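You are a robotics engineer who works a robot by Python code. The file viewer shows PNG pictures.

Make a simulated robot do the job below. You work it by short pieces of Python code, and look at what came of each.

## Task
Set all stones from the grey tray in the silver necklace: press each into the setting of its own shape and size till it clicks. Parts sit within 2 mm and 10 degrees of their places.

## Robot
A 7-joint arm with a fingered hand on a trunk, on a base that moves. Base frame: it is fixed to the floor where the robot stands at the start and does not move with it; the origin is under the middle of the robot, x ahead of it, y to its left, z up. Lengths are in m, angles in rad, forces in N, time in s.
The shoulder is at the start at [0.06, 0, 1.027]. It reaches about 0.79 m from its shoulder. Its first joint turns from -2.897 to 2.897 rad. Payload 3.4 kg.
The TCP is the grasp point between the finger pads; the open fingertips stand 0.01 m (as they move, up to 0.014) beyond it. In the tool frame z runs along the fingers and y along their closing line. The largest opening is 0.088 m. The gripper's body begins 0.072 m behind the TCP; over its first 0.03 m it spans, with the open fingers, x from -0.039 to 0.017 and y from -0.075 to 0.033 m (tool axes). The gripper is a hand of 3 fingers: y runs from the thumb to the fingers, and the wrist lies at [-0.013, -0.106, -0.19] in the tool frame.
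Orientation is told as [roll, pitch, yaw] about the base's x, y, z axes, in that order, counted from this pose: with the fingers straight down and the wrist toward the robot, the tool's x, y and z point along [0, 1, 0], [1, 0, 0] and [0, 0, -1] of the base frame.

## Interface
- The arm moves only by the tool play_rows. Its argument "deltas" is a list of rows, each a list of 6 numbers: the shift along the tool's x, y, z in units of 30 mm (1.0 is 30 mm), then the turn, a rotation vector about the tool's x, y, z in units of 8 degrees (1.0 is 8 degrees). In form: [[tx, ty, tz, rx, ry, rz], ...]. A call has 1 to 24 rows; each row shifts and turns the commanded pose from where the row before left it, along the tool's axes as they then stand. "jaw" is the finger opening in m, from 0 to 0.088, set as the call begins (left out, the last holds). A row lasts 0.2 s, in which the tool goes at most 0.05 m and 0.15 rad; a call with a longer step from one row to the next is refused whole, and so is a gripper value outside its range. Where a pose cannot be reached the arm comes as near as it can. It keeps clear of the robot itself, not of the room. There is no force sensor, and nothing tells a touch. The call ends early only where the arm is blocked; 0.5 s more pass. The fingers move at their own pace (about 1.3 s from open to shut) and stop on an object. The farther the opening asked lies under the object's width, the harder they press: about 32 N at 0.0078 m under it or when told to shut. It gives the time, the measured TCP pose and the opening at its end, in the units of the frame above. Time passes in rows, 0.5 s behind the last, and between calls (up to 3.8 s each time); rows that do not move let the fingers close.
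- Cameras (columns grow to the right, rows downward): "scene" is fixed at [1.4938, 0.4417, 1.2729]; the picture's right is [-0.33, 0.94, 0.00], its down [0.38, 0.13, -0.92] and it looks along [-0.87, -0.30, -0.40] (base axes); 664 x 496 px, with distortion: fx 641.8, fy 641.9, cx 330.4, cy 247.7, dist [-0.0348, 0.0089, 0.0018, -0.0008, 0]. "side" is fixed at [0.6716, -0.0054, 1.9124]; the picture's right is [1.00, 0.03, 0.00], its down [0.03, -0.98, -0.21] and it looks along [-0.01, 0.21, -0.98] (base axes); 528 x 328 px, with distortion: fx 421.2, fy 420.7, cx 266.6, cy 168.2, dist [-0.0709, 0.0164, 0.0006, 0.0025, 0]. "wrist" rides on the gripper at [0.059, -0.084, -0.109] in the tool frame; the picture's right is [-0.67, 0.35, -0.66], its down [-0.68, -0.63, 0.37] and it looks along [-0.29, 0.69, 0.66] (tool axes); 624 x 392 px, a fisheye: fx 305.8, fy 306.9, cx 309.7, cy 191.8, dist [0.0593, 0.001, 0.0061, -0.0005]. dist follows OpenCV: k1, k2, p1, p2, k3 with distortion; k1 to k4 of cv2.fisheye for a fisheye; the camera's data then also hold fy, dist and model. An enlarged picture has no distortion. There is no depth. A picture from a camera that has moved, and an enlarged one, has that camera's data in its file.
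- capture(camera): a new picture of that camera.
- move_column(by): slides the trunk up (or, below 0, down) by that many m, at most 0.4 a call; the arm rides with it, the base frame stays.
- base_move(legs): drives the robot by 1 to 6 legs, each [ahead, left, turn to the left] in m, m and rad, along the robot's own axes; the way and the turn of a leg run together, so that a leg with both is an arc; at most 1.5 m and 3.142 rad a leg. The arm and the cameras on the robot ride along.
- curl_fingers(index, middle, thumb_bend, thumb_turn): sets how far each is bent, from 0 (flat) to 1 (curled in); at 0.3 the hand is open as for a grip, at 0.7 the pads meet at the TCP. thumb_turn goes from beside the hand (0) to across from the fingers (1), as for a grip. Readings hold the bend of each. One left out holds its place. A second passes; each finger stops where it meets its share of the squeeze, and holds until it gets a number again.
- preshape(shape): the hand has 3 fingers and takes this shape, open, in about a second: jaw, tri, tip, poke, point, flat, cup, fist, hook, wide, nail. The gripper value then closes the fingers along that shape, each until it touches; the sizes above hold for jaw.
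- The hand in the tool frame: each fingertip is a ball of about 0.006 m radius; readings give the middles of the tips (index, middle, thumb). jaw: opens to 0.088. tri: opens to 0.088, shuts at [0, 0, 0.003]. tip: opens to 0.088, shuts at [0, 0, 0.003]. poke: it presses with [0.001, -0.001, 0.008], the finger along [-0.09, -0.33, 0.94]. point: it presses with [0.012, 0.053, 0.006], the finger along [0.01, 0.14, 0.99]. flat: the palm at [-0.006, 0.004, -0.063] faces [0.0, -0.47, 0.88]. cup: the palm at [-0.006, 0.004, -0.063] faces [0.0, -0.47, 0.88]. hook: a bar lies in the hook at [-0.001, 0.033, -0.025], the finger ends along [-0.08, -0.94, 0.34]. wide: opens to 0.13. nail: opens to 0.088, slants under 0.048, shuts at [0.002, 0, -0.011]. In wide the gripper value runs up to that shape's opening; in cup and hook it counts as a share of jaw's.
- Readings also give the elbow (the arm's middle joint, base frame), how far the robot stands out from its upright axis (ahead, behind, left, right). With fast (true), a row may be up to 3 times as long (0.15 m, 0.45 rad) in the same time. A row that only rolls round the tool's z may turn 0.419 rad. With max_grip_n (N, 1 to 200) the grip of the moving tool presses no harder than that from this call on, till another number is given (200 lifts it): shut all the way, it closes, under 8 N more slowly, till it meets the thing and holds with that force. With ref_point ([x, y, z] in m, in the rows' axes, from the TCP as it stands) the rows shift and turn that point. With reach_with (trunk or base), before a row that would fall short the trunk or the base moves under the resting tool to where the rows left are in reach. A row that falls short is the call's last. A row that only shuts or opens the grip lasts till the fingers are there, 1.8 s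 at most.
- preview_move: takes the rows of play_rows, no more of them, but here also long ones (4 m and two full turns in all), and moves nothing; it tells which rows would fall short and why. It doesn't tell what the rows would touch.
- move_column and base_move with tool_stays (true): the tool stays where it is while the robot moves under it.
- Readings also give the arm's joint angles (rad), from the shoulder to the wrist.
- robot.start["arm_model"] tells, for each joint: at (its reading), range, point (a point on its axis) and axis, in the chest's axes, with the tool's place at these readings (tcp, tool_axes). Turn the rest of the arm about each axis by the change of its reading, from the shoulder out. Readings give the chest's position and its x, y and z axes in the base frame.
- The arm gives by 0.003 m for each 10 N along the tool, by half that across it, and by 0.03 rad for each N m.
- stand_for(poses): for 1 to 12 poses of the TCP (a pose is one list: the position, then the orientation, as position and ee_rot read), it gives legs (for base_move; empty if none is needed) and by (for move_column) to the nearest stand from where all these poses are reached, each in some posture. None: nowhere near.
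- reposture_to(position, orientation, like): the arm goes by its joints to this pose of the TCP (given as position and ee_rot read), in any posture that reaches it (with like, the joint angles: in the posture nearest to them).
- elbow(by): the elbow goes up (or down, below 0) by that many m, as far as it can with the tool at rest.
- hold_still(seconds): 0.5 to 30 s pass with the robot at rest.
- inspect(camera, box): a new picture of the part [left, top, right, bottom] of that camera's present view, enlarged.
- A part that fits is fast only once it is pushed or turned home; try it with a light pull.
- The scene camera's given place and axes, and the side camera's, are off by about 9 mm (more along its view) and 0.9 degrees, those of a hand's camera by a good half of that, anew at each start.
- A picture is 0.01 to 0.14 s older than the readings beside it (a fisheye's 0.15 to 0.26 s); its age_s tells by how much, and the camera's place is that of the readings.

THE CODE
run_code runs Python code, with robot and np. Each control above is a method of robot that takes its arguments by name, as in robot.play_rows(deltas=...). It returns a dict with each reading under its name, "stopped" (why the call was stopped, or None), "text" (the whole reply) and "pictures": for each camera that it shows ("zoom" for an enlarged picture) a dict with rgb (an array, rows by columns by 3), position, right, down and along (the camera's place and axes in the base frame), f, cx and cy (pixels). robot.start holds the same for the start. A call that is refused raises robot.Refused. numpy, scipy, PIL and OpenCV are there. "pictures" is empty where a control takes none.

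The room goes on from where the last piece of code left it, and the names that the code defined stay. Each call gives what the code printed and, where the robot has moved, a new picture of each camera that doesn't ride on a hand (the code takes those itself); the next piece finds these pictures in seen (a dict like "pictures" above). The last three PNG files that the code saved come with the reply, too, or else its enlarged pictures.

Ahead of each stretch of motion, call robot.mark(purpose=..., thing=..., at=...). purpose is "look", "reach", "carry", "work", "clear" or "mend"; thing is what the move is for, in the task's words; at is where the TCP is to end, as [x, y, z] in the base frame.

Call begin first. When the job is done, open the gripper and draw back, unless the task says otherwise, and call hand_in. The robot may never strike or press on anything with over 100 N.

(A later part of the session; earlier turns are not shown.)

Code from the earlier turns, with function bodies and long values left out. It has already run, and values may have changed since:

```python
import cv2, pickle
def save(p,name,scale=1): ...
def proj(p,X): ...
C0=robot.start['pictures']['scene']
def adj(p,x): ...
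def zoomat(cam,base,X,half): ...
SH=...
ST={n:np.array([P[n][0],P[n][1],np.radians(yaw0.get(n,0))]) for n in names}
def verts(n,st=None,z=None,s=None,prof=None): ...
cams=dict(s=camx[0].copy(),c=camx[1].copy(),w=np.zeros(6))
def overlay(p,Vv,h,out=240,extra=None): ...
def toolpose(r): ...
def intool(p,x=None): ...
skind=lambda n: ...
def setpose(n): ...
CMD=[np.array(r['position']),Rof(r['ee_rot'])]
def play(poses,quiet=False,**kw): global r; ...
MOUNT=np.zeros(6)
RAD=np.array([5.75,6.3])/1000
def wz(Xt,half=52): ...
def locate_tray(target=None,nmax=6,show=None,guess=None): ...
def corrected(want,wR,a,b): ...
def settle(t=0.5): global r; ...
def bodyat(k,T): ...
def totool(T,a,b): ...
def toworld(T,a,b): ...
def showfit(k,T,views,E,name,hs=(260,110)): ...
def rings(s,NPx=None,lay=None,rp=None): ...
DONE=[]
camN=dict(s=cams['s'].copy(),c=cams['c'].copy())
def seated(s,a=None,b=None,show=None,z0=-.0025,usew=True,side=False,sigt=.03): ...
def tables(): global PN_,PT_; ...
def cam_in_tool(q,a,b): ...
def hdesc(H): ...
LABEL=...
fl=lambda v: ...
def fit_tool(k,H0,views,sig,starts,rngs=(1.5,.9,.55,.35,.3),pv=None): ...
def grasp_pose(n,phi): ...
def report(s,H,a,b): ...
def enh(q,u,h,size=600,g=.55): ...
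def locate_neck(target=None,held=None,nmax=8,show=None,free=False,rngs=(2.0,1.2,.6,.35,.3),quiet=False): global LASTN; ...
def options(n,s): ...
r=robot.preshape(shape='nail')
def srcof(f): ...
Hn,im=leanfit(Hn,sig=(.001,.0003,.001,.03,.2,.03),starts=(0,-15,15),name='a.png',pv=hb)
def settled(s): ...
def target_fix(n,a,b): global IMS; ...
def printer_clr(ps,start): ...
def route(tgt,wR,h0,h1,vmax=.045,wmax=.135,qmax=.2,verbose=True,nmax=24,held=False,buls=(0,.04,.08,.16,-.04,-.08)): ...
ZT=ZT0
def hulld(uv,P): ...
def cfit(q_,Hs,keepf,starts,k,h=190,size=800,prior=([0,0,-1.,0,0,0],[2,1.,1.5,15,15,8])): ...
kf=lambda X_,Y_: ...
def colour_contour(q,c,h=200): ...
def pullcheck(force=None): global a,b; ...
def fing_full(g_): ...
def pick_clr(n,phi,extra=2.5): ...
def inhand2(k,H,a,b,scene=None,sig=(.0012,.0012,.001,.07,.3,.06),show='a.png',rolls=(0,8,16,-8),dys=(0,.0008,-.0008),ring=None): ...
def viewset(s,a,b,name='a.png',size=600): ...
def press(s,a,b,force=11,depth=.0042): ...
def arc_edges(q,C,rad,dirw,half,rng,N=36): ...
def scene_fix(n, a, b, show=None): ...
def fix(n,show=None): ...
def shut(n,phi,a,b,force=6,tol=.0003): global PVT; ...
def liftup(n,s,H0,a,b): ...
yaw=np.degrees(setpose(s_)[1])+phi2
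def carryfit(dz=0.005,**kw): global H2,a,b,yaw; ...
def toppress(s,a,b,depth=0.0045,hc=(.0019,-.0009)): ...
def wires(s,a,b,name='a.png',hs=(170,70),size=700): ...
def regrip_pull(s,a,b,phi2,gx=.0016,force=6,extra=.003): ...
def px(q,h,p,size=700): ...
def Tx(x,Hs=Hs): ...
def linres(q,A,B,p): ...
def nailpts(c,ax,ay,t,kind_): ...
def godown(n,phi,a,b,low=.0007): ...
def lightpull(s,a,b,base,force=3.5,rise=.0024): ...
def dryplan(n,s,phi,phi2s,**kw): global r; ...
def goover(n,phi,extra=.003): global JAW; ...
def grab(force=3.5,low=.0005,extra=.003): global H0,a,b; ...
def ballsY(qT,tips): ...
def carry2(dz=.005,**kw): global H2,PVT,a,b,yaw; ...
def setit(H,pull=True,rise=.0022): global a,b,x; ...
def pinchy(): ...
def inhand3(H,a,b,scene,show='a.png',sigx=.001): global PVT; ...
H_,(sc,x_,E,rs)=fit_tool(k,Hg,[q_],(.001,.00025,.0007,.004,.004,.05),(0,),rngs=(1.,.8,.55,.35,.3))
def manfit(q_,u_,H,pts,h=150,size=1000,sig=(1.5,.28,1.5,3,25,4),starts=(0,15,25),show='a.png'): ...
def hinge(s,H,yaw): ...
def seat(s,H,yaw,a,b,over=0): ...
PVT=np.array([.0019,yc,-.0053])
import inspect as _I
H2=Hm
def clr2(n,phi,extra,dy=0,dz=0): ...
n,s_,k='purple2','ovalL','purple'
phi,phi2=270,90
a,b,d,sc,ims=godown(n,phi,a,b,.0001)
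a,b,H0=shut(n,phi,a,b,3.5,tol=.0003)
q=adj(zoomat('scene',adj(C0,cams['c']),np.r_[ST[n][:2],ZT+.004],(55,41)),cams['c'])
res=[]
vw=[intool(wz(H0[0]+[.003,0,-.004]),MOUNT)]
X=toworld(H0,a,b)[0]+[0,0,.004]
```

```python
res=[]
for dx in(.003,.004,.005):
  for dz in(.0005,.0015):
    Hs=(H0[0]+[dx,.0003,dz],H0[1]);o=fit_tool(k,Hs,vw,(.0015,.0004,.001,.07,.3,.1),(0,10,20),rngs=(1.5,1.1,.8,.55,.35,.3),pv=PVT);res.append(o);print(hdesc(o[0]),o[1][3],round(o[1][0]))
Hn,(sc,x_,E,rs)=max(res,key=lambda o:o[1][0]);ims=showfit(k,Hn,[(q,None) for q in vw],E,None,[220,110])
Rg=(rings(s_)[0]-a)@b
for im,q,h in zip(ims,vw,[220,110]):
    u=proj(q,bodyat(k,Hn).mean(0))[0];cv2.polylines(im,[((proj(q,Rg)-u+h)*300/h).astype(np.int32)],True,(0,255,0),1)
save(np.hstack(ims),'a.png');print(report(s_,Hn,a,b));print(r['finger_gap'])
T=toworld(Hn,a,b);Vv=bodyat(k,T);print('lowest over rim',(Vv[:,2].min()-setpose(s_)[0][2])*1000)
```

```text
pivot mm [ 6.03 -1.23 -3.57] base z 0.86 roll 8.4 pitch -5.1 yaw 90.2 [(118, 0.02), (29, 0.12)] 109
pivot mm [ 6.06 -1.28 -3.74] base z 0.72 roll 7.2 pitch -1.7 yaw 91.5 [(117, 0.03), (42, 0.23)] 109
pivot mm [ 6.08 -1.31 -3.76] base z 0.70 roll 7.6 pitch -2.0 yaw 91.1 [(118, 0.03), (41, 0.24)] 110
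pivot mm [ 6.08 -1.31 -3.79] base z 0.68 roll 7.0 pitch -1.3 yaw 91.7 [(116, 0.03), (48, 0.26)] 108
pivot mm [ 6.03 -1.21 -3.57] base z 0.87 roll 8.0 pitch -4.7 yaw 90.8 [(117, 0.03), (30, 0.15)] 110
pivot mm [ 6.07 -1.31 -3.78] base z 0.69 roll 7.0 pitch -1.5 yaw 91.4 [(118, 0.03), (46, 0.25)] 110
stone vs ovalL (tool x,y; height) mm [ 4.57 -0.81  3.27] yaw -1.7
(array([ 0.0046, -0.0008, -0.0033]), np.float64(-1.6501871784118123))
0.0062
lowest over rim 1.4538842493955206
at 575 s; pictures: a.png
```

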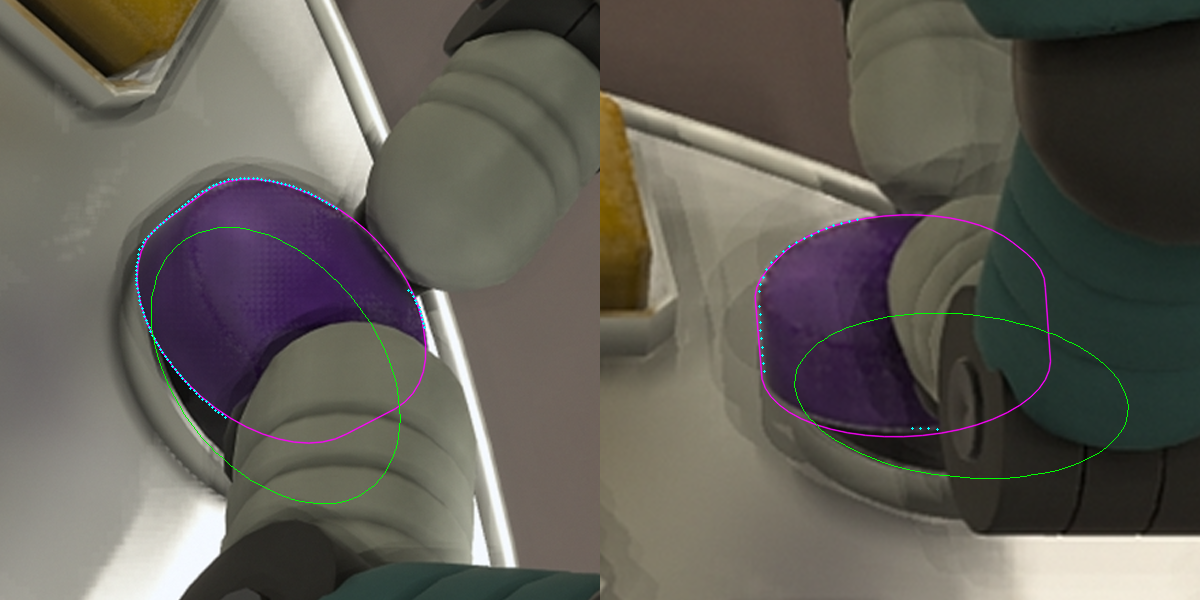

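```python
def seat2(s,H,yaw,a,b,over=0,**kw):
    path,wR=hinge(s,H,yaw);tp_,tR_=corrected(path[0],wR,a,b);off=tp_-path[0];dz=CMD[0][2]-tp_[2]
    robot.mark(purpose='work',thing='press the '+LABEL[skind(s)]+' into its setting',at=fl(path[-1]))
    ps=[tp_+[0,0,dz-.0001]]+[tp_+[0,0,z] for z in np.linspace(dz-.0006,0,max(2,int(dz/.0016)+1))]
    ps+=[p+off for p in (path[1:] if path[0][2]-path[2][2]>.0009 else path[-1:])];ps[-1]=ps[-1]-[0,0,over]
    print(np.round((np.array(ps)-CMD[0])@b*1000,1))
    play([(p,tR_) for p in ps],**kw);settle()
    a,b=locate_neck(held=(skind(s),totool(settled(s),*toolpose(r))));print('TCP over rim',round((a-setpose(s)[0])[2]*1000,2),'err in tool',np.round(b.T@(a-path[-1])*1000,2),r['finger_gap'],r['fingertips'][::2])
    return a,b
Hn=res[4][0];H2=(Hn[0]+[.0004,0,.0001],Hn[1]);PVT=np.array([.0028,-.0012,-.0050]);base=(a-CMD[0])[2]
a,b=seat2(s_,H2,yaw,a,b,max_grip_n=2.5);x=seated(s_,a,b,z0=-.0012);wires(s_,a,b)
```

```text
[[-4.1  1.1  0.1]
 [-4.1  1.1  0.6]
 [-4.1  1.2  2.5]
 [-4.5  1.3  3.3]
 [-4.9  1.3  4.2]
 [-4.9  1.3  5.2]]
t 576.4 pos [0.9481 0.3895 0.8274] err mm [0.1 1.4 0.1] rot mrad [-2.  4. -0.] gap 0.0062 tips [0.004, 0.0083, -0.0096] [0.0021, -0.0111, -0.0123]  {"joints allow a turn about the tool's z of": [1.396, -0.698]}
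neck fix: vision-reading mm [-1.23 -0.06  0.67] mrad [0.1 0.8 0.6] vision-cmd [-1.07  1.16  0.62] [-1.5  5.2  0.2] sd [0.14 0.08 0.19] {'ovalL': (18, 0.05), 'redL': (103, 0.04), 'sqL': (35, 0.03), 'rectL': (47, 0.04)}
TCP over rim -1.46 err in tool [-0.33  0.59 -0.23] 0.0063 [[0.004, 0.0083, -0.0096], [0.0007, -0.0112, -0.0113]]
seated ovalL mm [-0.15 -0.02 -0.8 ] rot deg [ 0.3 -1.  -0.1] [(40, 0.04), (15, 0.19)]
at 577 s; pictures: scene, side, a.png
```

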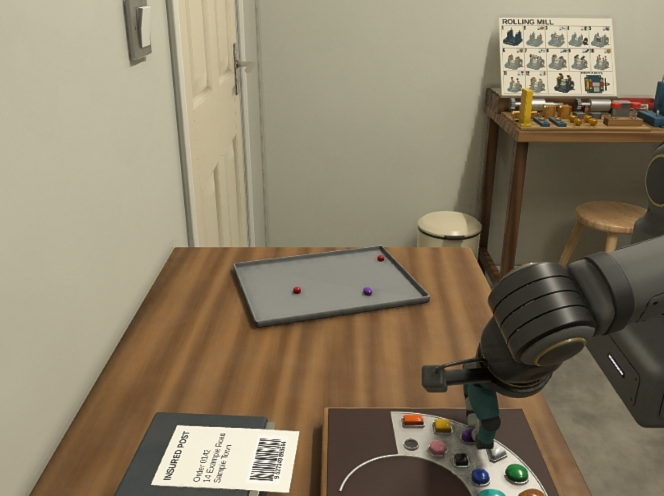

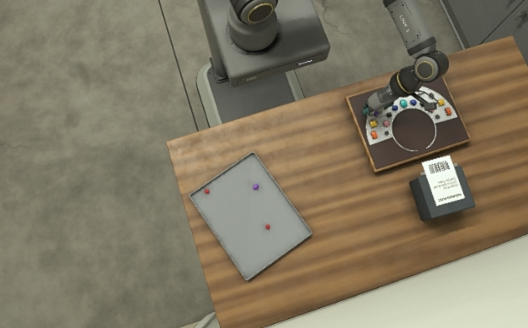

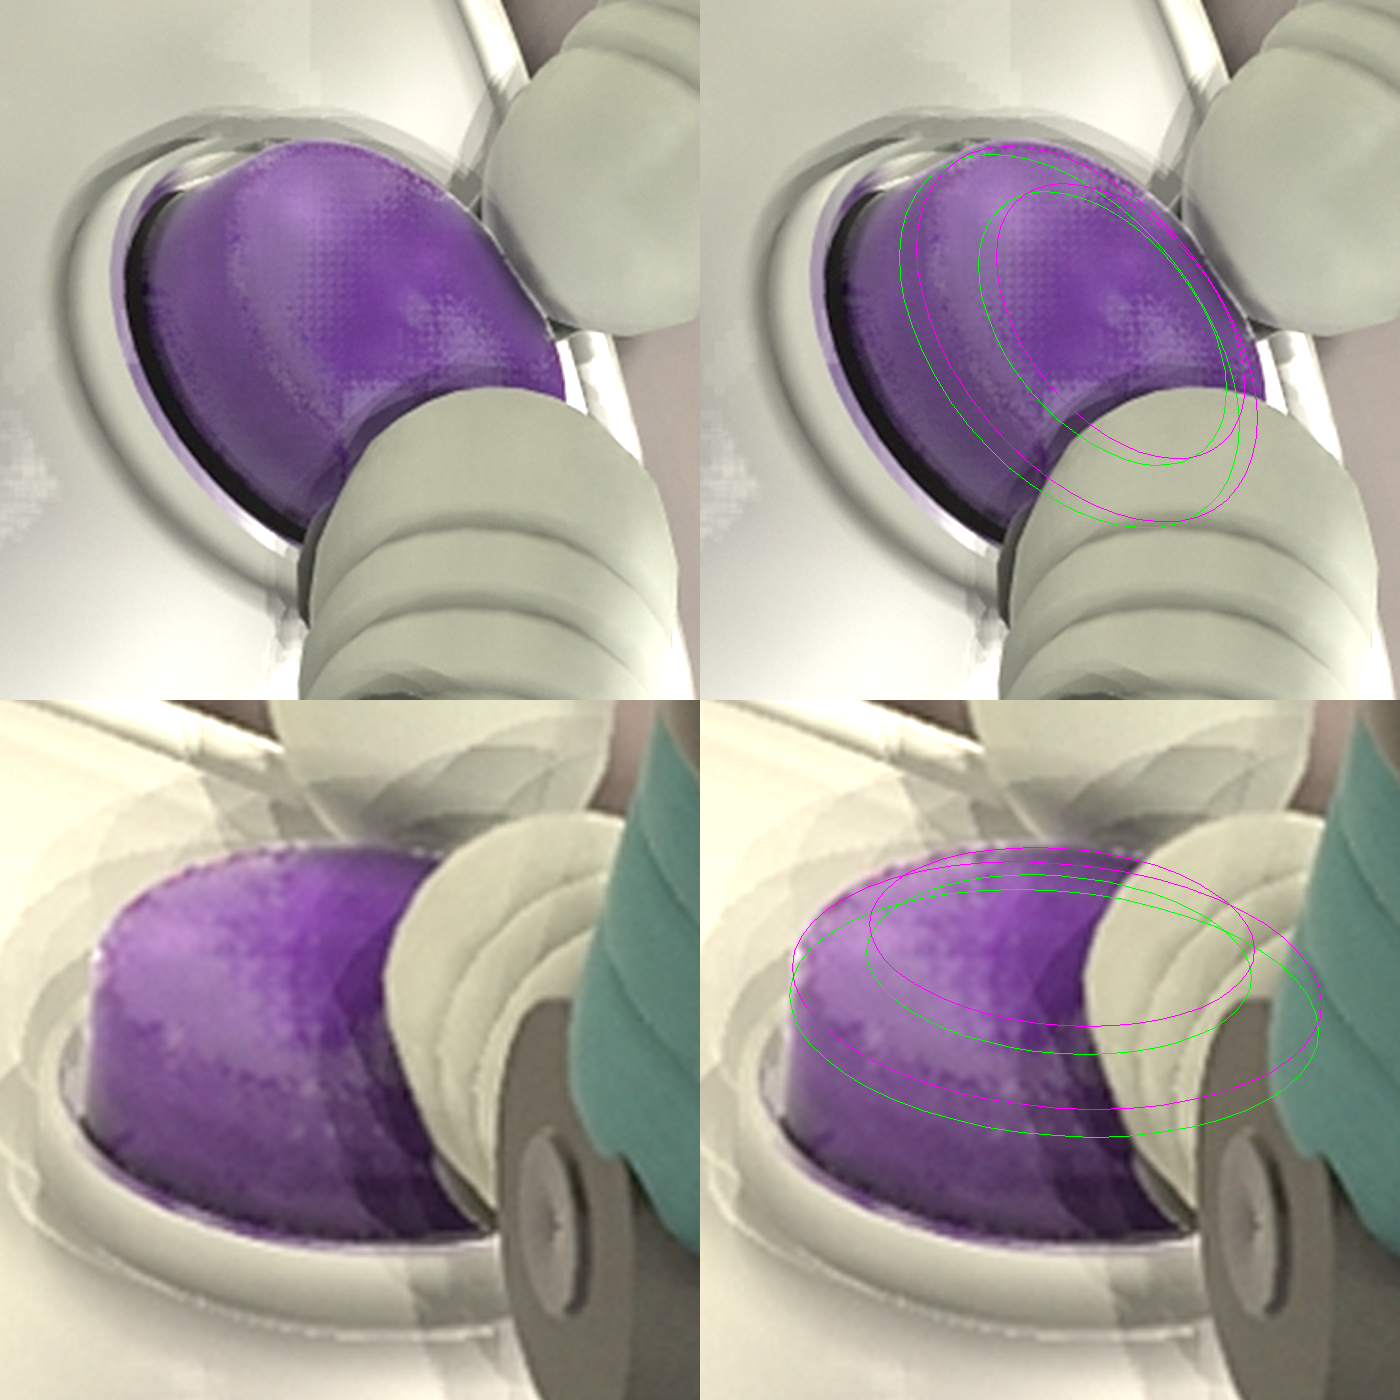

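```python
a,b=press(s_,a,b,force=5,depth=.0045);x=seated(s_,a,b,z0=-.0018);wires(s_,a,b)
```

```text
t 578.1 pos [0.9477 0.3895 0.8254] err mm [-0.3  1.4  2.6] rot mrad [-3.  5.  2.] gap 0.0067 tips [0.0024, 0.0082, -0.011] [0.0021, -0.0122, -0.0113]  {"joints allow a turn about the tool's z of": [1.396, -0.698]}
neck fix: vision-reading mm [-0.97  0.29 -0.44] mrad [-0.   0.2 -0.6] vision-cmd [-1.31  1.51  2.3 ] [-3.   5.1  0.9] sd [0.18 0.1  0.2 ] {'ovalL': (6, 0.1), 'redL': (103, 0.06), 'sqL': (36, 0.04), 'rectL': (48, 0.05)}
TCP over rim -4.28 0.0067 [[0.0024, 0.0082, -0.011], [0.0021, -0.0122, -0.0113]]
seated ovalL mm [-0.09 -0.01 -2.35] rot deg [ 0.1 -0.8 -0.3] [(55, 0.05), (18, 0.04)]
at 579 s; pictures: scene, side, a.png
```

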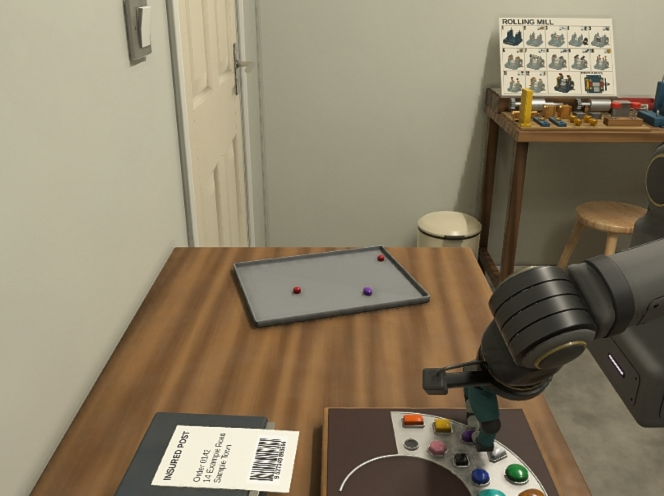

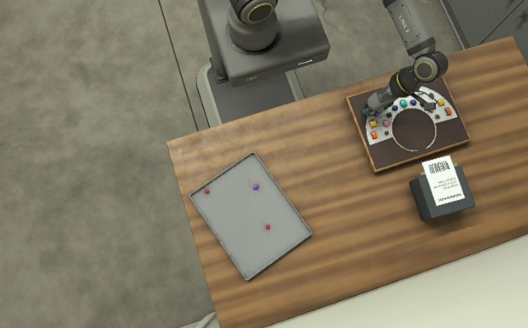

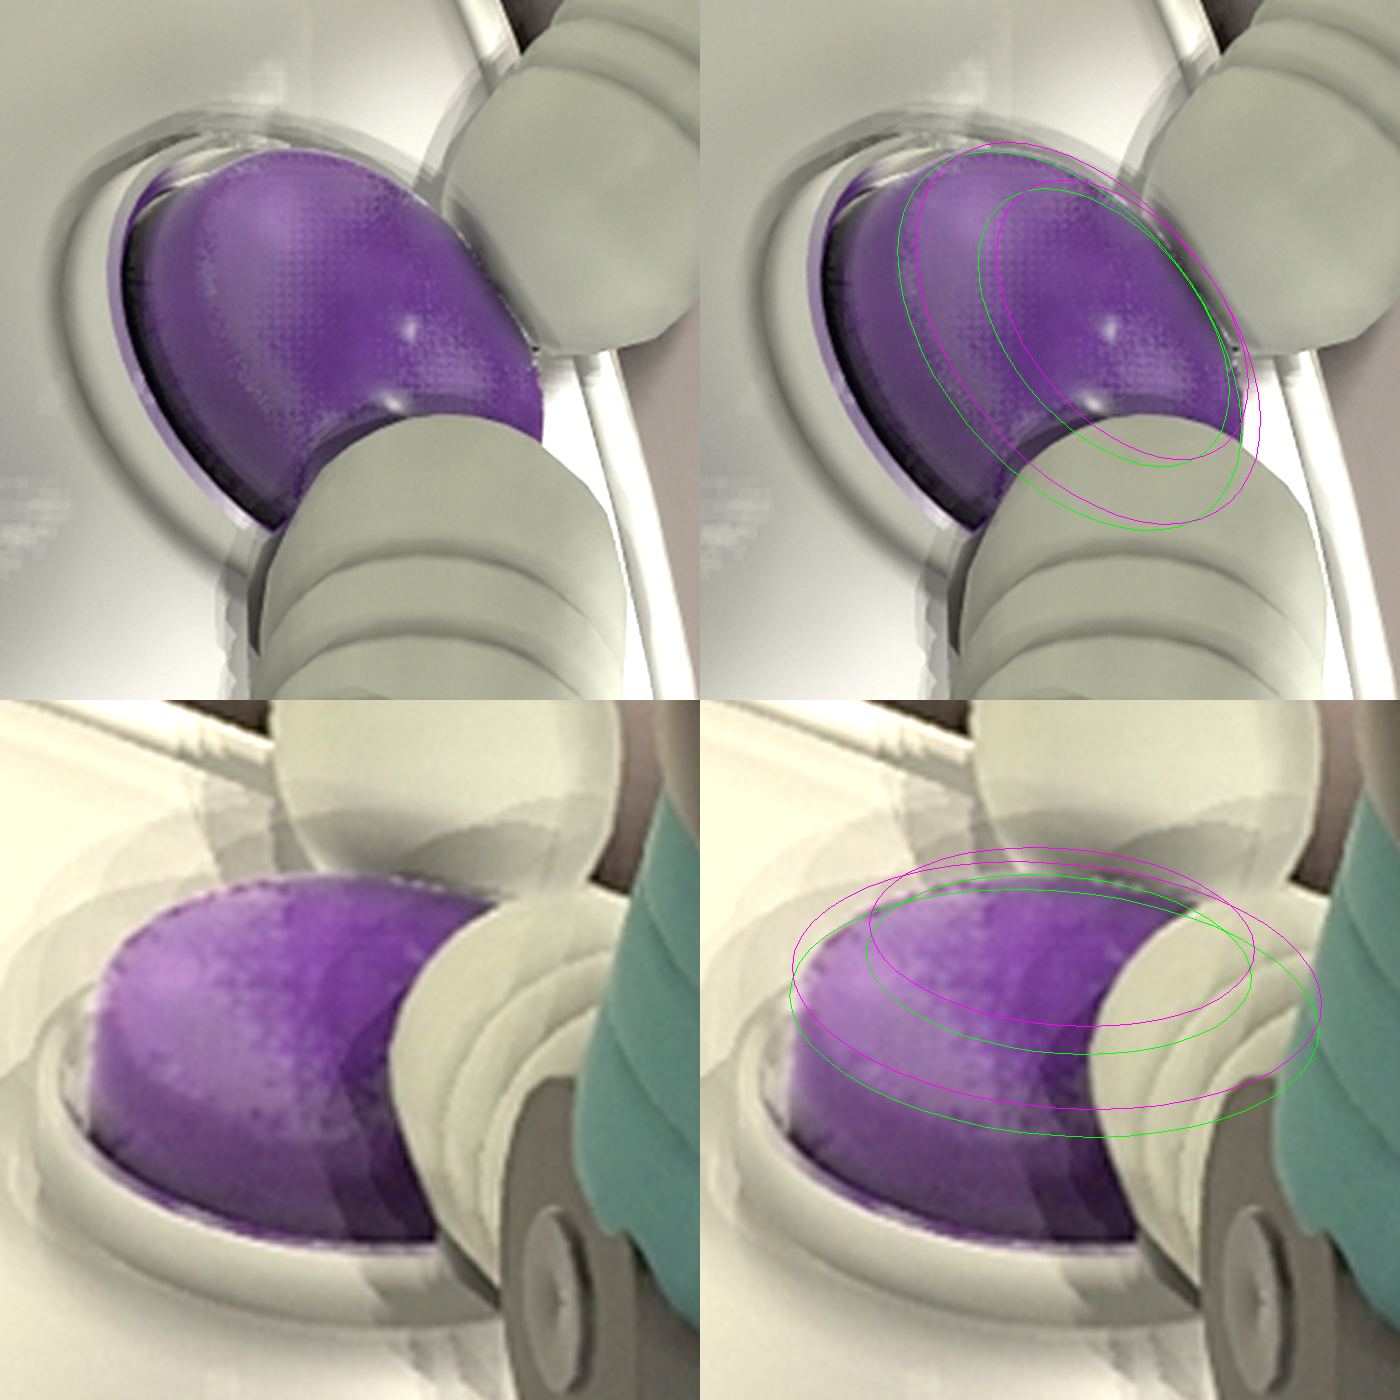

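```python
a,b=lightpull(s_,a,b,base,force=3,rise=.0016);x=seated(s_,a,b,z0=-.0015);wires(s_,a,b,size=500)
```

```text
t 579.7 pos [0.9481 0.3901 0.8257] err mm [ 0.1  2.  -0.5] rot mrad [-3.  4.  1.] gap 0.0054 tips [0.003, 0.0083, -0.0101] [0.0021, -0.0122, -0.0113]  {"joints allow a turn about the tool's z of": [1.396, -0.698]}
neck fix: vision-reading mm [-0.93 -0.93  0.75] mrad [0.2 0.9 0.9] vision-cmd [-0.87  1.09  0.21] [-4.   6.5  1.3] sd [0.17 0.1  0.22] {'ovalL': (6, 0.12), 'redL': (103, 0.04), 'sqL': (39, 0.05), 'rectL': (50, 0.04)}
hand rose 1.39 TCP over rim -2.89 gap 0.0053 [[0.003, 0.0083, -0.0101], [0.0021, -0.0122, -0.0113]]
seated ovalL mm [-0.11 -0.1  -2.41] rot deg [ 0.1 -0.7 -0.4] [(51, 0.04), (17, 0.07)]
at 580 s; pictures: scene, side, a.png
```

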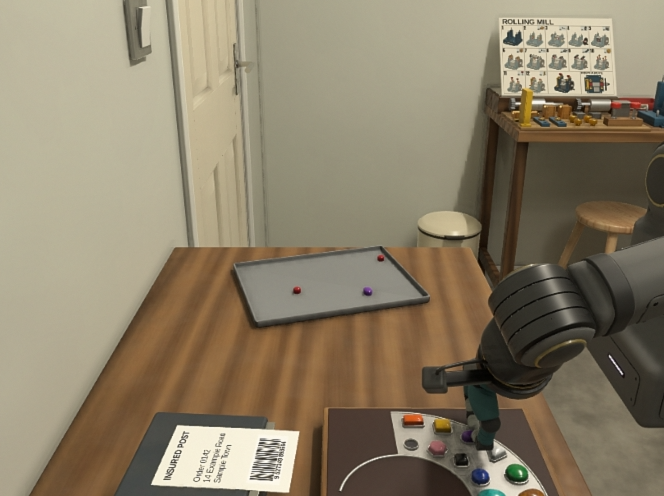

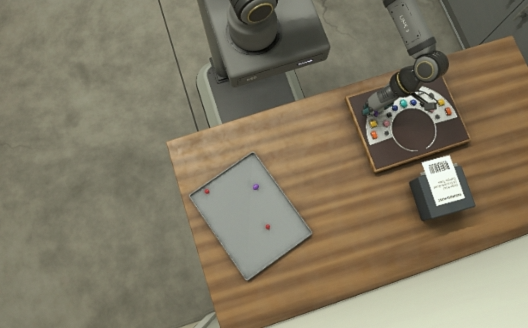

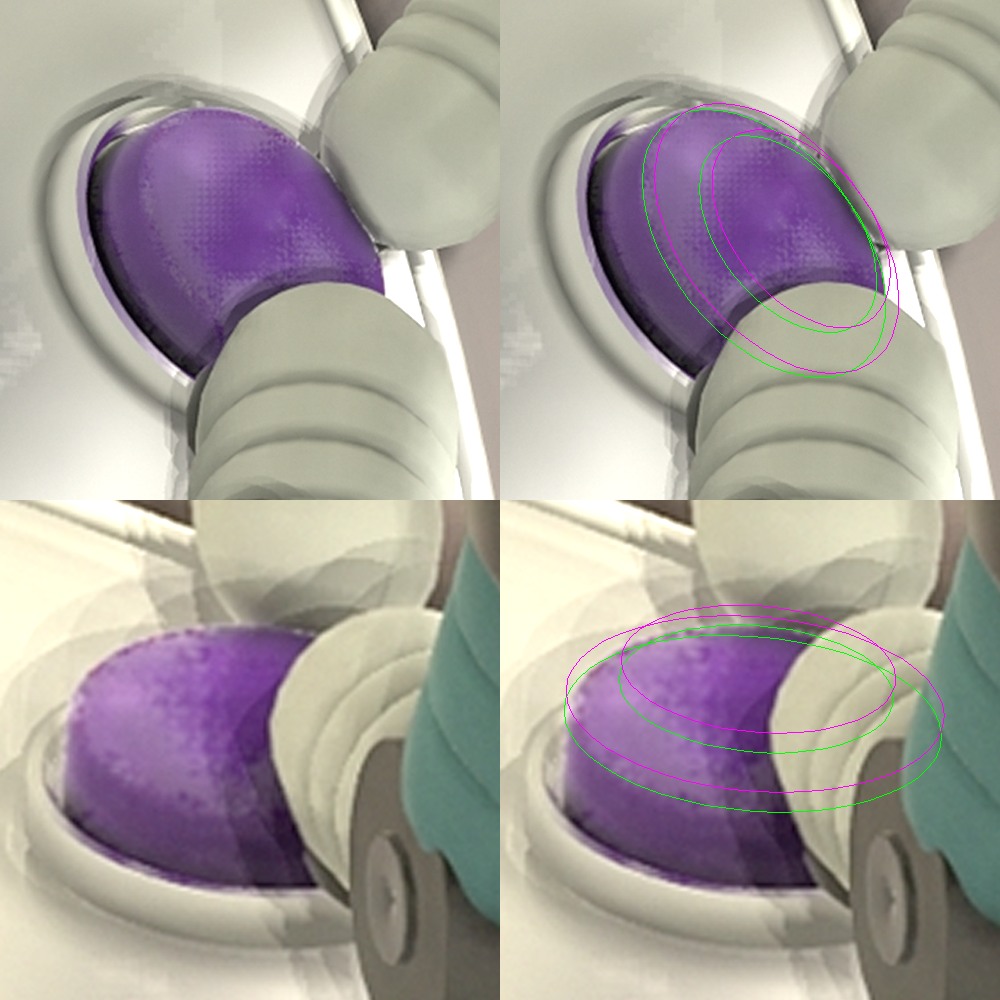

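```python
DONE.append(s_);tables();TILT=0;GOV=(.0010,-.0019,.0017)
print(SH['blue'],SH['black'],SH['green'],setpose('redL'),setpose('redR'),setpose('ovalR'))
options('red1','redL')
for ph in(210,225): print(ph,pick_clr('red1',ph,3))
dryplan('red1','redL',225,(195,210,300));print()
dryplan('red1','redL',210,(195,210))
```

```text
[np.float64(15.618215971250049)] [np.float64(11.600370862310998), np.float64(12.000000000000002), np.float64(1.0705047285338545)] [np.float64(19.598130778937467)] (array([0.9798, 0.3292, 0.8293]), np.float64(0.3526003309549605)) (array([1.1204, 0.3809, 0.8293]), np.float64(0.3526003309549605)) (array([1.1075, 0.4409, 0.8293]), np.float64(1.9233966577498571))
red1 0 69.8 0.5 -0.72 {}
red1 15 84.8 0.522 0.9 {}
red1 195 -95.2 0.401 2.42 {}
red1 210 -80.2 0.377 6.81 {}
red1 225 -65.2 0.359 4.65 {}
red1 240 -50.2 0.349 0.79 {}
red1 255 -35.2 0.347 -0.82 {}
red1 270 -20.2 0.355 -2.28 {}
red1 285 -5.2 0.372 -3.05 {}
red1 300 9.8 0.394 -3.39 {}
red1 315 24.8 0.42 -3.38 {}
red1 330 39.8 0.448 -3.03 {}
red1 345 54.8 0.475 -2.23 {}
redL 0 90.0 0.419 {'rectL': 0.6}
redL 180 -90.0 0.513 {'rectL': 3.5}
redL 195 -75.0 0.49 {'rectL': 3.8}
redL 210 -60.0 0.463 {}
redL 225 -45.0 0.435 {'hexL': 1.1}
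redL 240 -30.0 0.408 {'hexL': -1.4}
redL 255 -15.0 0.383 {'hexL': -1.5}
redL 270 0.0 0.364 {'hexL': -0.6}
redL 285 15.0 0.353 {'hexL': 2.4}
redL 300 30.0 0.35 {'sqL': 3.0}
redL 315 45.0 0.357 {'sqL': 3.1}
redL 330 60.0 0.372 {'rectL': 1.4}
redL 345 75.0 0.394 {'rectL': 0.6}
210 {'rim': 7.3, 'floor': 2.0}
225 {'rim': 5.0, 'floor': 2.0}
approach route 16 rows bulge 0 turn 0.25 0.97 top 0.87 max joint step 0.19 margin 0.35 end [-0.32  0.73 -0.89  2.04  0.57  0.13  0.3 ] printer 123 bias [ 0.29 -0.05  0.08] zmax 0.08 xrange 0.0 0.29
  carry 195 route 16 rows bulge 0.16 turn 0.25 0.97 top 0.862 max joint step 0.17 margin 0.52 end [-1.5   1.32 -1.27  1.35  0.6   1.37  1.68] printer 91 bias [0.22 0.09 0.06] zmax 0.08 xrange -0.01 0.22
  carry 210 route 16 rows bulge 0.08 turn 0.02 0.7 top 0.862 max joint step 0.17 margin 0.45 end [-1.61  1.28 -1.28  1.51  0.59  1.16  1.45] printer 94 bias [0.23 0.12 0.03] zmax 0.07 xrange -0.0 0.23
  carry 300 route 16 rows bulge 0.08 turn 0.02 0.96 top 0.862 max joint step 0.18 margin 0.28 end [-0.65  0.42 -0.09  2.08  0.27 -0.   -0.21] printer 64 bias [0.04 0.19 0.03] zmax 0.03 xrange -0.0 0.08

approach route 15 rows bulge 0 turn 0.25 0.97 top 0.87 max joint step 0.18 margin 0.42 end [-0.5   0.95 -1.09  1.96  0.64  0.37  0.61] printer 123 bias [ 0.32 -0.07  0.01] zmax 0.01 xrange 0.0 0.32
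  carry 195 route 15 rows bulge 0.04 turn 0.25 0.97 top 0.863 max joint step 0.17 margin 0.52 end [-1.5   1.33 -1.28  1.35  0.6   1.37  1.68] printer 91 bias [0.3  0.04 0.  ] zmax 0.03 xrange 0.0 0.3
  carry 210 route 15 rows bulge 0 turn 0.25 0.97 top 0.863 max joint step 0.17 margin 0.45 end [-1.61  1.28 -1.28  1.51  0.58  1.15  1.46] printer 94 bias [ 0.29  0.07 -0.02] zmax 0.02 xrange 0.0 0.29
at 580 s; pictures: none, as the robot has not moved
```

```python
for nn,ss,phs,p2 in(('red1','redL',(225,210),(300,315,210)),('red1','redR',(225,),(255,240,330)),('red2','redL',(300,330),(300,315)),('red2','redR',(285,315,345),(330,345,240)),('purple1','ovalR',(270,),(270,))):
    for ph in phs:
        print('==',nn,ss,ph);dryplan(nn,ss,ph,p2,held=1.5);print()
```

```text
== red1 redL 225
approach route 16 rows bulge 0 turn 0.25 0.97 top 0.87 max joint step 0.19 margin 0.35 end [-0.32  0.73 -0.89  2.04  0.57  0.13  0.3 ] printer 123 bias [ 0.29 -0.05  0.08] zmax 0.08 xrange 0.0 0.29
  carry 300 route 17 rows bulge 0.04 turn 0.02 0.96 top 0.863 max joint step 0.18 margin 0.22 end [-0.65  0.42 -0.09  2.08  0.25 -0.   -0.19] printer 64 bias [ 0.04  0.19 -0.01] zmax -0.0 xrange 0.0 0.08
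  carry 315 route 20 rows bulge 0.04 turn 0.02 0.96 top 0.862 max joint step 0.18 margin 0.21 end [-0.07  0.49  0.47  2.04  0.06  0.04 -0.42] printer 70 bias [0.01 0.11 0.1 ] zmax 0.11 xrange 0.0 0.05
  carry 210 route 16 rows bulge 0.16 turn 0.02 0.7 top 0.862 max joint step 0.17 margin 0.52 end [-1.6   1.27 -1.27  1.51  0.57  1.15  1.46] printer 94 bias [0.2  0.12 0.05] zmax 0.07 xrange -0.0 0.2

== red1 redL 210
approach route 15 rows bulge 0 turn 0.25 0.97 top 0.87 max joint step 0.18 margin 0.42 end [-0.5   0.95 -1.09  1.96  0.64  0.37  0.61] printer 123 bias [ 0.32 -0.07  0.01] zmax 0.01 xrange 0.0 0.32
  carry 300 route 19 rows bulge 0.04 turn 0.02 0.96 top 0.862 max joint step 0.18 margin 0.24 end [-0.65  0.42 -0.09  2.08  0.23 -0.   -0.17] printer 64 bias [0.06 0.13 0.04] zmax 0.04 xrange 0.0 0.09
  carry 315 route 22 rows bulge 0.04 turn 0.02 0.96 top 0.862 max joint step 0.19 margin 0.22 end [-0.07  0.49  0.47  2.04  0.06  0.04 -0.42] printer 70 bias [0.03 0.07 0.14] zmax 0.14 xrange 0.0 0.06
  carry 210 route 15 rows bulge 0.16 turn 0.02 0.7 top 0.862 max joint step 0.14 margin 0.6 end [-1.6   1.26 -1.26  1.51  0.56  1.15  1.47] printer 94 bias [ 0.26  0.1  -0.  ] zmax 0.02 xrange 0.0 0.26

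== red1 redR 225
approach route 16 rows bulge 0 turn 0.25 0.97 top 0.87 max joint step 0.19 margin 0.35 end [-0.32  0.73 -0.89  2.04  0.57  0.13  0.3 ] printer 123 bias [ 0.29 -0.05  0.08] zmax 0.08 xrange 0.0 0.29
  carry 255 route 19 rows bulge 0.16 turn 0.02 0.7 top 0.87 max joint step 0.16 margin 0.43 end [-1.6   1.22 -1.11  1.27  0.5   0.85  1.05] printer 30 bias [ 0.18  0.34 -0.11] zmax 0.0 xrange -0.0 0.18
  carry 240 route 19 rows bulge 0.16 turn 0.02 0.7 top 0.87 max joint step 0.17 margin 0.46 end [-1.54  1.33 -1.18  1.07  0.53  1.11  1.31] printer 34 bias [ 0.26  0.29 -0.09] zmax 0.02 xrange -0.0 0.26
  carry 330 route 21 rows bulge 0.04 turn 0.02 0.96 top 0.87 max joint step 0.18 margin 0.22 end [-0.57  0.74  0.22  1.55  0.27  0.26 -0.6 ] printer 62 bias [0.01 0.24 0.01] zmax 0.01 xrange 0.0 0.08

== red2 redL 300
approach route 20 rows bulge 0.16 turn 0.02 0.96 top 0.87 max joint step 0.2 margin 0.54 end [ 0.46  0.74  0.12  1.63  0.85  0.33 -1.31] printer 120 bias [ 0.1  -0.12  0.43] zmax 0.43 xrange 0.0 0.1
  carry 300 route 13 rows bulge 0.04 turn 0.02 0.96 top 0.862 max joint step 0.18 margin 0.48 end [-0.65  0.42 -0.08  2.08  0.7  -0.   -0.64] printer 61 bias [0.02 0.18 0.01] zmax 0.01 xrange -0.0 0.03
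  carry 315 route 13 rows bulge 0.04 turn 0.02 0.96 top 0.862 max joint step 0.09 margin 0.52 end [-0.16  0.47  0.37  2.04  0.78  0.06 -1.12] printer 64 bias [-0.01  0.19 -0.02] zmax 0.0 xrange -0.01 0.01

== red2 redL 330
approach route 24 rows bulge 0.08 turn 0.02 0.96 top 0.87 max joint step 0.2 margin 0.5 end [ 0.57  0.89  0.2   1.35  0.66  0.74 -1.62] printer 122 bias [ 0.08 -0.04  0.39] zmax 0.4 xrange 0.0 0.09
  carry 300 route 14 rows bulge 0.04 turn 0.02 0.7 top 0.862 max joint step 0.18 margin 0.48 end [-0.65  0.42 -0.08  2.08  0.69 -0.   -0.63] printer 61 bias [-0.02  0.2   0.01] zmax 0.01 xrange -0.03 -0.0
  carry 315 route 13 rows bulge 0.08 turn 0.25 0.97 top 0.862 max joint step 0.11 margin 0.52 end [-0.15  0.47  0.38  2.04  0.75  0.06 -1.08] printer 61 bias [-0.06  0.21 -0.02] zmax -0.0 xrange -0.06 -0.0

== red2 redR 285
approach route 19 rows bulge 0 turn 0.02 0.96 top 0.87 max joint step 0.2 margin 0.51 end [ 0.39  0.69  0.09  1.7   0.62  0.15 -0.83] printer 123 bias [ 0.16 -0.12  0.37] zmax 0.37 xrange 0.0 0.16
  carry 330 route 16 rows bulge 0 turn 0.02 0.96 top 0.862 max joint step 0.11 margin 0.57 end [-0.61  0.74  0.17  1.55  0.37  0.27 -0.68] printer 37 bias [-0.06  0.24 -0.04] zmax 0.0 xrange -0.06 0.02
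  carry 345 route 16 rows bulge 0 turn 0.02 0.96 top 0.862 max joint step 0.11 margin 0.6 end [-0.41  0.82  0.39  1.46  0.31  0.41 -0.95] printer 40 bias [-0.07  0.23 -0.04] zmax 0.0 xrange -0.07 0.02
  carry 240 route 20 rows bulge 0 turn 0.25 0.97 top 0.862 max joint step 0.18 margin 0.56 end [-1.55  1.37 -1.24  1.07  0.61  1.13  1.27] printer 34 bias [0.13 0.17 0.14] zmax 0.24 xrange -0.0 0.13

== red2 redR 315
approach route 22 rows bulge 0.08 turn 0.02 0.96 top 0.87 max joint step 0.2 margin 0.54 end [ 0.56  0.81  0.21  1.51  0.72  0.51 -1.46] printer 122 bias [ 0.11 -0.08  0.41] zmax 0.41 xrange 0.0 0.11
  carry 330 route 16 rows bulge 0 turn 0.25 0.97 top 0.862 max joint step 0.13 margin 0.61 end [-0.65  0.73  0.11  1.55  0.48  0.28 -0.76] printer 39 bias [-0.11  0.24 -0.04] zmax -0.0 xrange -0.11 -0.0
  carry 345 route 16 rows bulge 0.04 turn 0.25 0.97 top 0.862 max joint step 0.1 margin 0.7 end [-0.47  0.8   0.3   1.46  0.45  0.42 -1.05] printer 31 bias [-0.12  0.22 -0.04] zmax -0.0 xrange -0.12 -0.0
  carry 240 route 23 rows bulge 0 turn 0.25 0.97 top 0.862 max joint step 0.19 margin 0.54 end [-1.56  1.38 -1.26  1.07  0.63  1.14  1.27] printer 31 bias [0.04 0.18 0.19] zmax 0.29 xrange -0.06 0.04

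== red2 redR 345
approach route 26 rows bulge 0.08 turn 0.02 0.96 top 0.87 max joint step 0.2 margin 0.48 end [ 0.56  1.    0.19  1.16  0.59  0.97 -1.75] printer 122 bias [0.05 0.01 0.36] zmax 0.38 xrange 0.0 0.08
  carry 330 route 16 rows bulge 0.04 turn 0.25 0.97 top 0.862 max joint step 0.15 margin 0.79 end [-0.66  0.73  0.1   1.55  0.5   0.28 -0.78] printer 32 bias [-0.21  0.18 -0.01] zmax -0.0 xrange -0.21 -0.0
  carry 345 route 16 rows bulge 0.04 turn 0.25 0.97 top 0.862 max joint step 0.14 margin 0.84 end [-0.49  0.8   0.27  1.46  0.48  0.43 -1.07] printer 36 bias [-0.22  0.16 -0.03] zmax -0.0 xrange -0.22 -0.0
  carry 240 route 24 rows bulge 0 turn 0.02 0.96 top 0.862 max joint step 0.19 margin 0.54 end [-1.56  1.39 -1.26  1.07  0.64  1.14  1.26] printer 30 bias [-0.02  0.25  0.18] zmax 0.27 xrange -0.11 -0.0

== purple1 ovalR 270
approach route 27 rows bulge 0.08 turn 0.02 0.96 top 0.87 max joint step 0.21 margin 0.27 end [ 1.24  0.68  0.82  2.06  0.25  0.2  -1.22] printer 123 bias [ 0.09 -0.09  0.35] zmax 0.35 xrange 0.0 0.13
  carry 270 route 16 rows bulge 0 turn 0.25 0.97 top 0.862 max joint step 0.18 margin 0.23 end [-0.25  0.84  0.67  1.57  0.06  0.44 -0.98] printer 113 bias [-0.15  0.31 -0.2 ] zmax -0.0 xrange -0.15 0.0
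at 580 s; pictures: none, as the robot has not moved
```

```python
src=_I.getsource(route).replace("def route(","def route(").replace("((.02,.96),(.02,.7),(.25,.97))","((.02,.96),(.02,.7),(.25,.97)) if not held else ((.02,.96),(.02,.83),(.02,.7),(.02,.58),(.02,.45),(.12,.97),(.25,.97),(.4,.97))")
_route0=route;exec(src)
for hd in(.4,1.5,4):
    print('held',hd);dryplan('red1','redL',225,(300,),held=hd,buls=(0,.04,.08,.12,.16,-.04));print()
for hd in(1.5,4):
    print('held',hd);dryplan('red2','redR',270,(330,),held=hd,buls=(0,.04,.08,.12,.16,-.04));print()
```

```text
held 0.4
approach route 16 rows bulge 0 turn 0.25 0.97 top 0.87 max joint step 0.19 margin 0.35 end [-0.32  0.73 -0.89  2.04  0.57  0.13  0.3 ] printer 123 bias [ 0.29 -0.05  0.08] zmax 0.08 xrange 0.0 0.29
  carry 300 route 16 rows bulge 0.08 turn 0.02 0.96 top 0.862 max joint step 0.18 margin 0.28 end [-0.65  0.42 -0.09  2.08  0.27 -0.   -0.21] printer 64 bias [0.04 0.19 0.03] zmax 0.03 xrange -0.0 0.08

held 1.5
approach route 16 rows bulge 0 turn 0.25 0.97 top 0.87 max joint step 0.19 margin 0.35 end [-0.32  0.73 -0.89  2.04  0.57  0.13  0.3 ] printer 123 bias [ 0.29 -0.05  0.08] zmax 0.08 xrange 0.0 0.29
  carry 300 route 17 rows bulge 0.04 turn 0.02 0.96 top 0.863 max joint step 0.18 margin 0.22 end [-0.65  0.42 -0.09  2.08  0.25 -0.   -0.19] printer 64 bias [ 0.04  0.19 -0.01] zmax -0.0 xrange 0.0 0.08

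held 4
approach route 16 rows bulge 0 turn 0.25 0.97 top 0.87 max joint step 0.19 margin 0.35 end [-0.32  0.73 -0.89  2.04  0.57  0.13  0.3 ] printer 123 bias [ 0.29 -0.05  0.08] zmax 0.08 xrange 0.0 0.29
  carry 300 route 17 rows bulge 0.04 turn 0.02 0.96 top 0.863 max joint step 0.18 margin 0.22 end [-0.65  0.42 -0.09  2.08  0.25 -0.   -0.19] printer 64 bias [ 0.04  0.19 -0.01] zmax -0.0 xrange 0.0 0.08

held 1.5
approach route 16 rows bulge 0.08 turn 0.02 0.96 top 0.87 max joint step 0.2 margin 0.54 end [ 0.01  0.7  -0.29  1.73  0.69  0.12 -0.48] printer 123 bias [ 0.15 -0.11  0.32] zmax 0.32 xrange 0.0 0.15
  carry 330 route 16 rows bulge 0 turn 0.02 0.96 top 0.862 max joint step 0.1 margin 0.55 end [-0.63  0.73  0.13  1.55  0.44  0.27 -0.73] printer 36 bias [-0.02  0.22 -0.  ] zmax 0.01 xrange -0.02 0.04

held 4
approach route 16 rows bulge 0.08 turn 0.02 0.96 top 0.87 max joint step 0.2 margin 0.54 end [ 0.01  0.7  -0.29  1.73  0.69  0.12 -0.48] printer 123 bias [ 0.15 -0.11  0.32] zmax 0.32 xrange 0.0 0.15
  carry 330 route 16 rows bulge 0 turn 0.02 0.96 top 0.862 max joint step 0.1 margin 0.55 end [-0.63  0.73  0.13  1.55  0.44  0.27 -0.73] printer 36 bias [-0.02  0.22 -0.  ] zmax 0.01 xrange -0.02 0.04
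at 580 s; pictures: none, as the robot has not moved
```

```python
n,s_,k='red1','redL','red';phi,phi2=225,300;TILT=0;GOV=(.0011,-.0019,.0017)
goover(n,phi,.003)
a0_,b0_=locate_tray(n)
a,b,d,sc,ims=fix(n);save(np.hstack(ims),'a.png')
want,wR,wd=grasp_pose(n,phi);print('to go',np.round((want-a)*1000,2),'tray-only',np.round((want-a0_)*1000,2),'reading',np.round((want-toolpose(r)[0])*1000,2))
```

```text
route 16 rows bulge 0 turn 0.25 0.97 top 0.87 max joint step 0.19 margin 0.35 end [-0.32  0.73 -0.89  2.04  0.57  0.13  0.3 ] printer 123 bias [ 0.29 -0.05  0.08] zmax 0.08 xrange 0.0 0.29
t 583.7 pos [0.5038 0.1587 0.8112] err mm [-0.6  0.7  0. ] rot mrad [ 6.  4. -1.] gap 0.0156 tips [0.0027, 0.014, -0.0102] [0.0024, -0.0142, -0.0108]  {"joints allow a turn about the tool's z of": [2.793, -3.84]}
tray fix: vision-reading mm [-0.57  0.7   0.6 ] mrad [-0.  0.  0.] vision-cmd [-1.19  1.61  0.71] [ 5.6  4.3 -0.7] {'red1': 0.02}
tray fix: vision-reading mm [-0.59  0.69  0.58] mrad [-0.  0.  0.] vision-cmd [-1.21  1.6   0.69] [ 5.6  4.3 -0.7] {'red1': 0.02}
target red1 shift mm/deg [0.01 0.   0.  ] [(105, 0.03)] 96
scene fix: hand higher by 1.21 mm rest [ 0.02 -0.5   0.01] stone shift [-0.14  0.09] balls [[1.7, 12.9, -10.2], [2.5, -14.2, -11.5]] [0.24, 0.58]
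to go [  0.75  -1.13 -10.19] tray-only [ 1.79 -0.91 -9.01] reading [ 1.22 -0.21 -8.41]
at 584 s; pictures: scene, side, a.png
```

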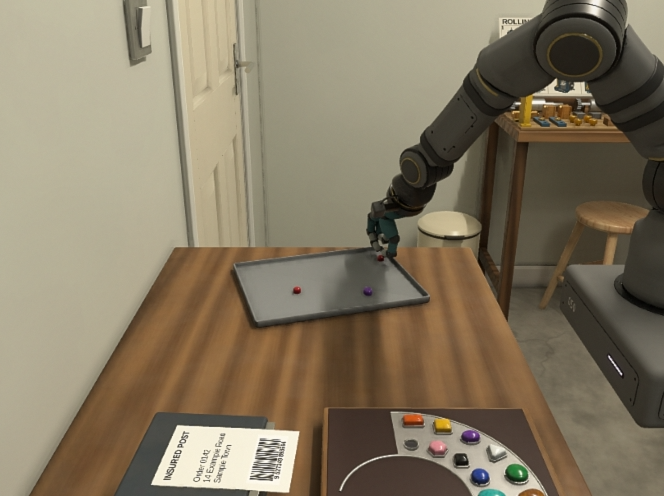

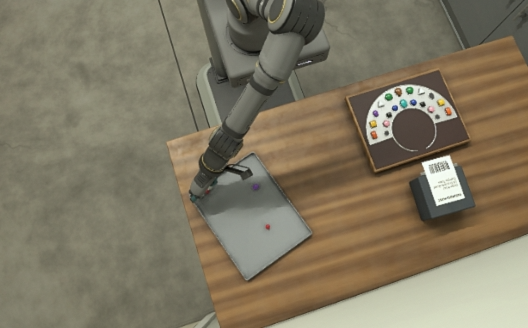

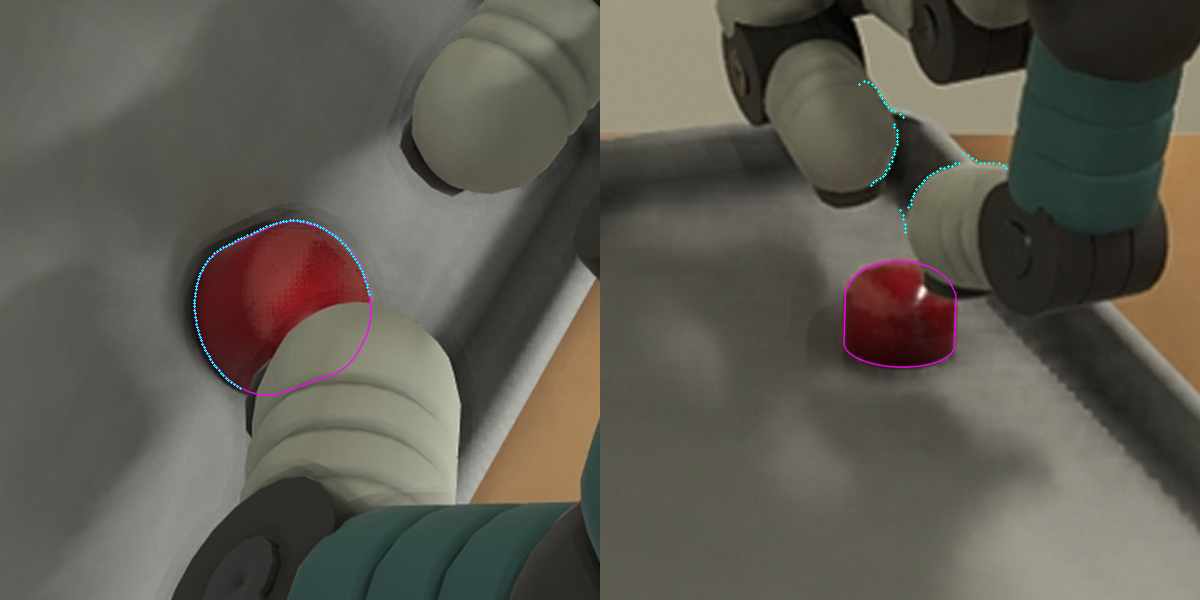

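```python
def circ(q,C,R):
    v=C-q['position'];v/=np.linalg.norm(v);e1=np.cross(v,[0,0,1.]);e1/=np.linalg.norm(e1);e2=np.cross(v,e1);t=np.linspace(0,2*np.pi,60)[:,None]
    return proj(q,C+R*(e1*np.cos(t)+e2*np.sin(t)))
Bt=np.array([[.0019,.0138,-.0101],[.0023,-.0139,-.01155]]);X=verts(n).mean(0)
q=adj(zoomat('scene',adj(C0,cams['c']),X+[0,0,.008],(55,41)),cams['c']);qT=intool(wz(np.array([.002,0,-.010])),MOUNT)
u=proj(q,X+[0,0,.007])[0];im=enh(q,u,60,900,.8)
def pl(im,P,u,h,size,col): cv2.polylines(im,[((P-u+h)*size/2/h).astype(np.int32)],True,col,1)
for aa,col in((a0_,(0,255,0)),(a,(255,0,255))):
    for j in(0,1): pl(im,circ(q,aa+b@Bt[j],RAD[j]),u,60,900,col)
pl(im,cv2.convexHull(proj(q,verts(n)).astype(np.float32))[:,0],u,60,900,(0,255,255))
u2=proj(qT,np.array([.002,0,-.010]))[0];im2=enh(qT,u2,260,900,.8)
for j in(0,1): pl(im2,circ(qT,Bt[j],RAD[j]),u2,260,900,(0,255,0))
pl(im2,circ(qT,np.array([.0017,.0129,-.0102]),RAD[0]),u2,260,900,(255,0,255))
save(np.hstack([im,im2]),'a.png');print(RAD)
```

```text
[0.0057 0.0064]
at 584 s; pictures: a.png
```

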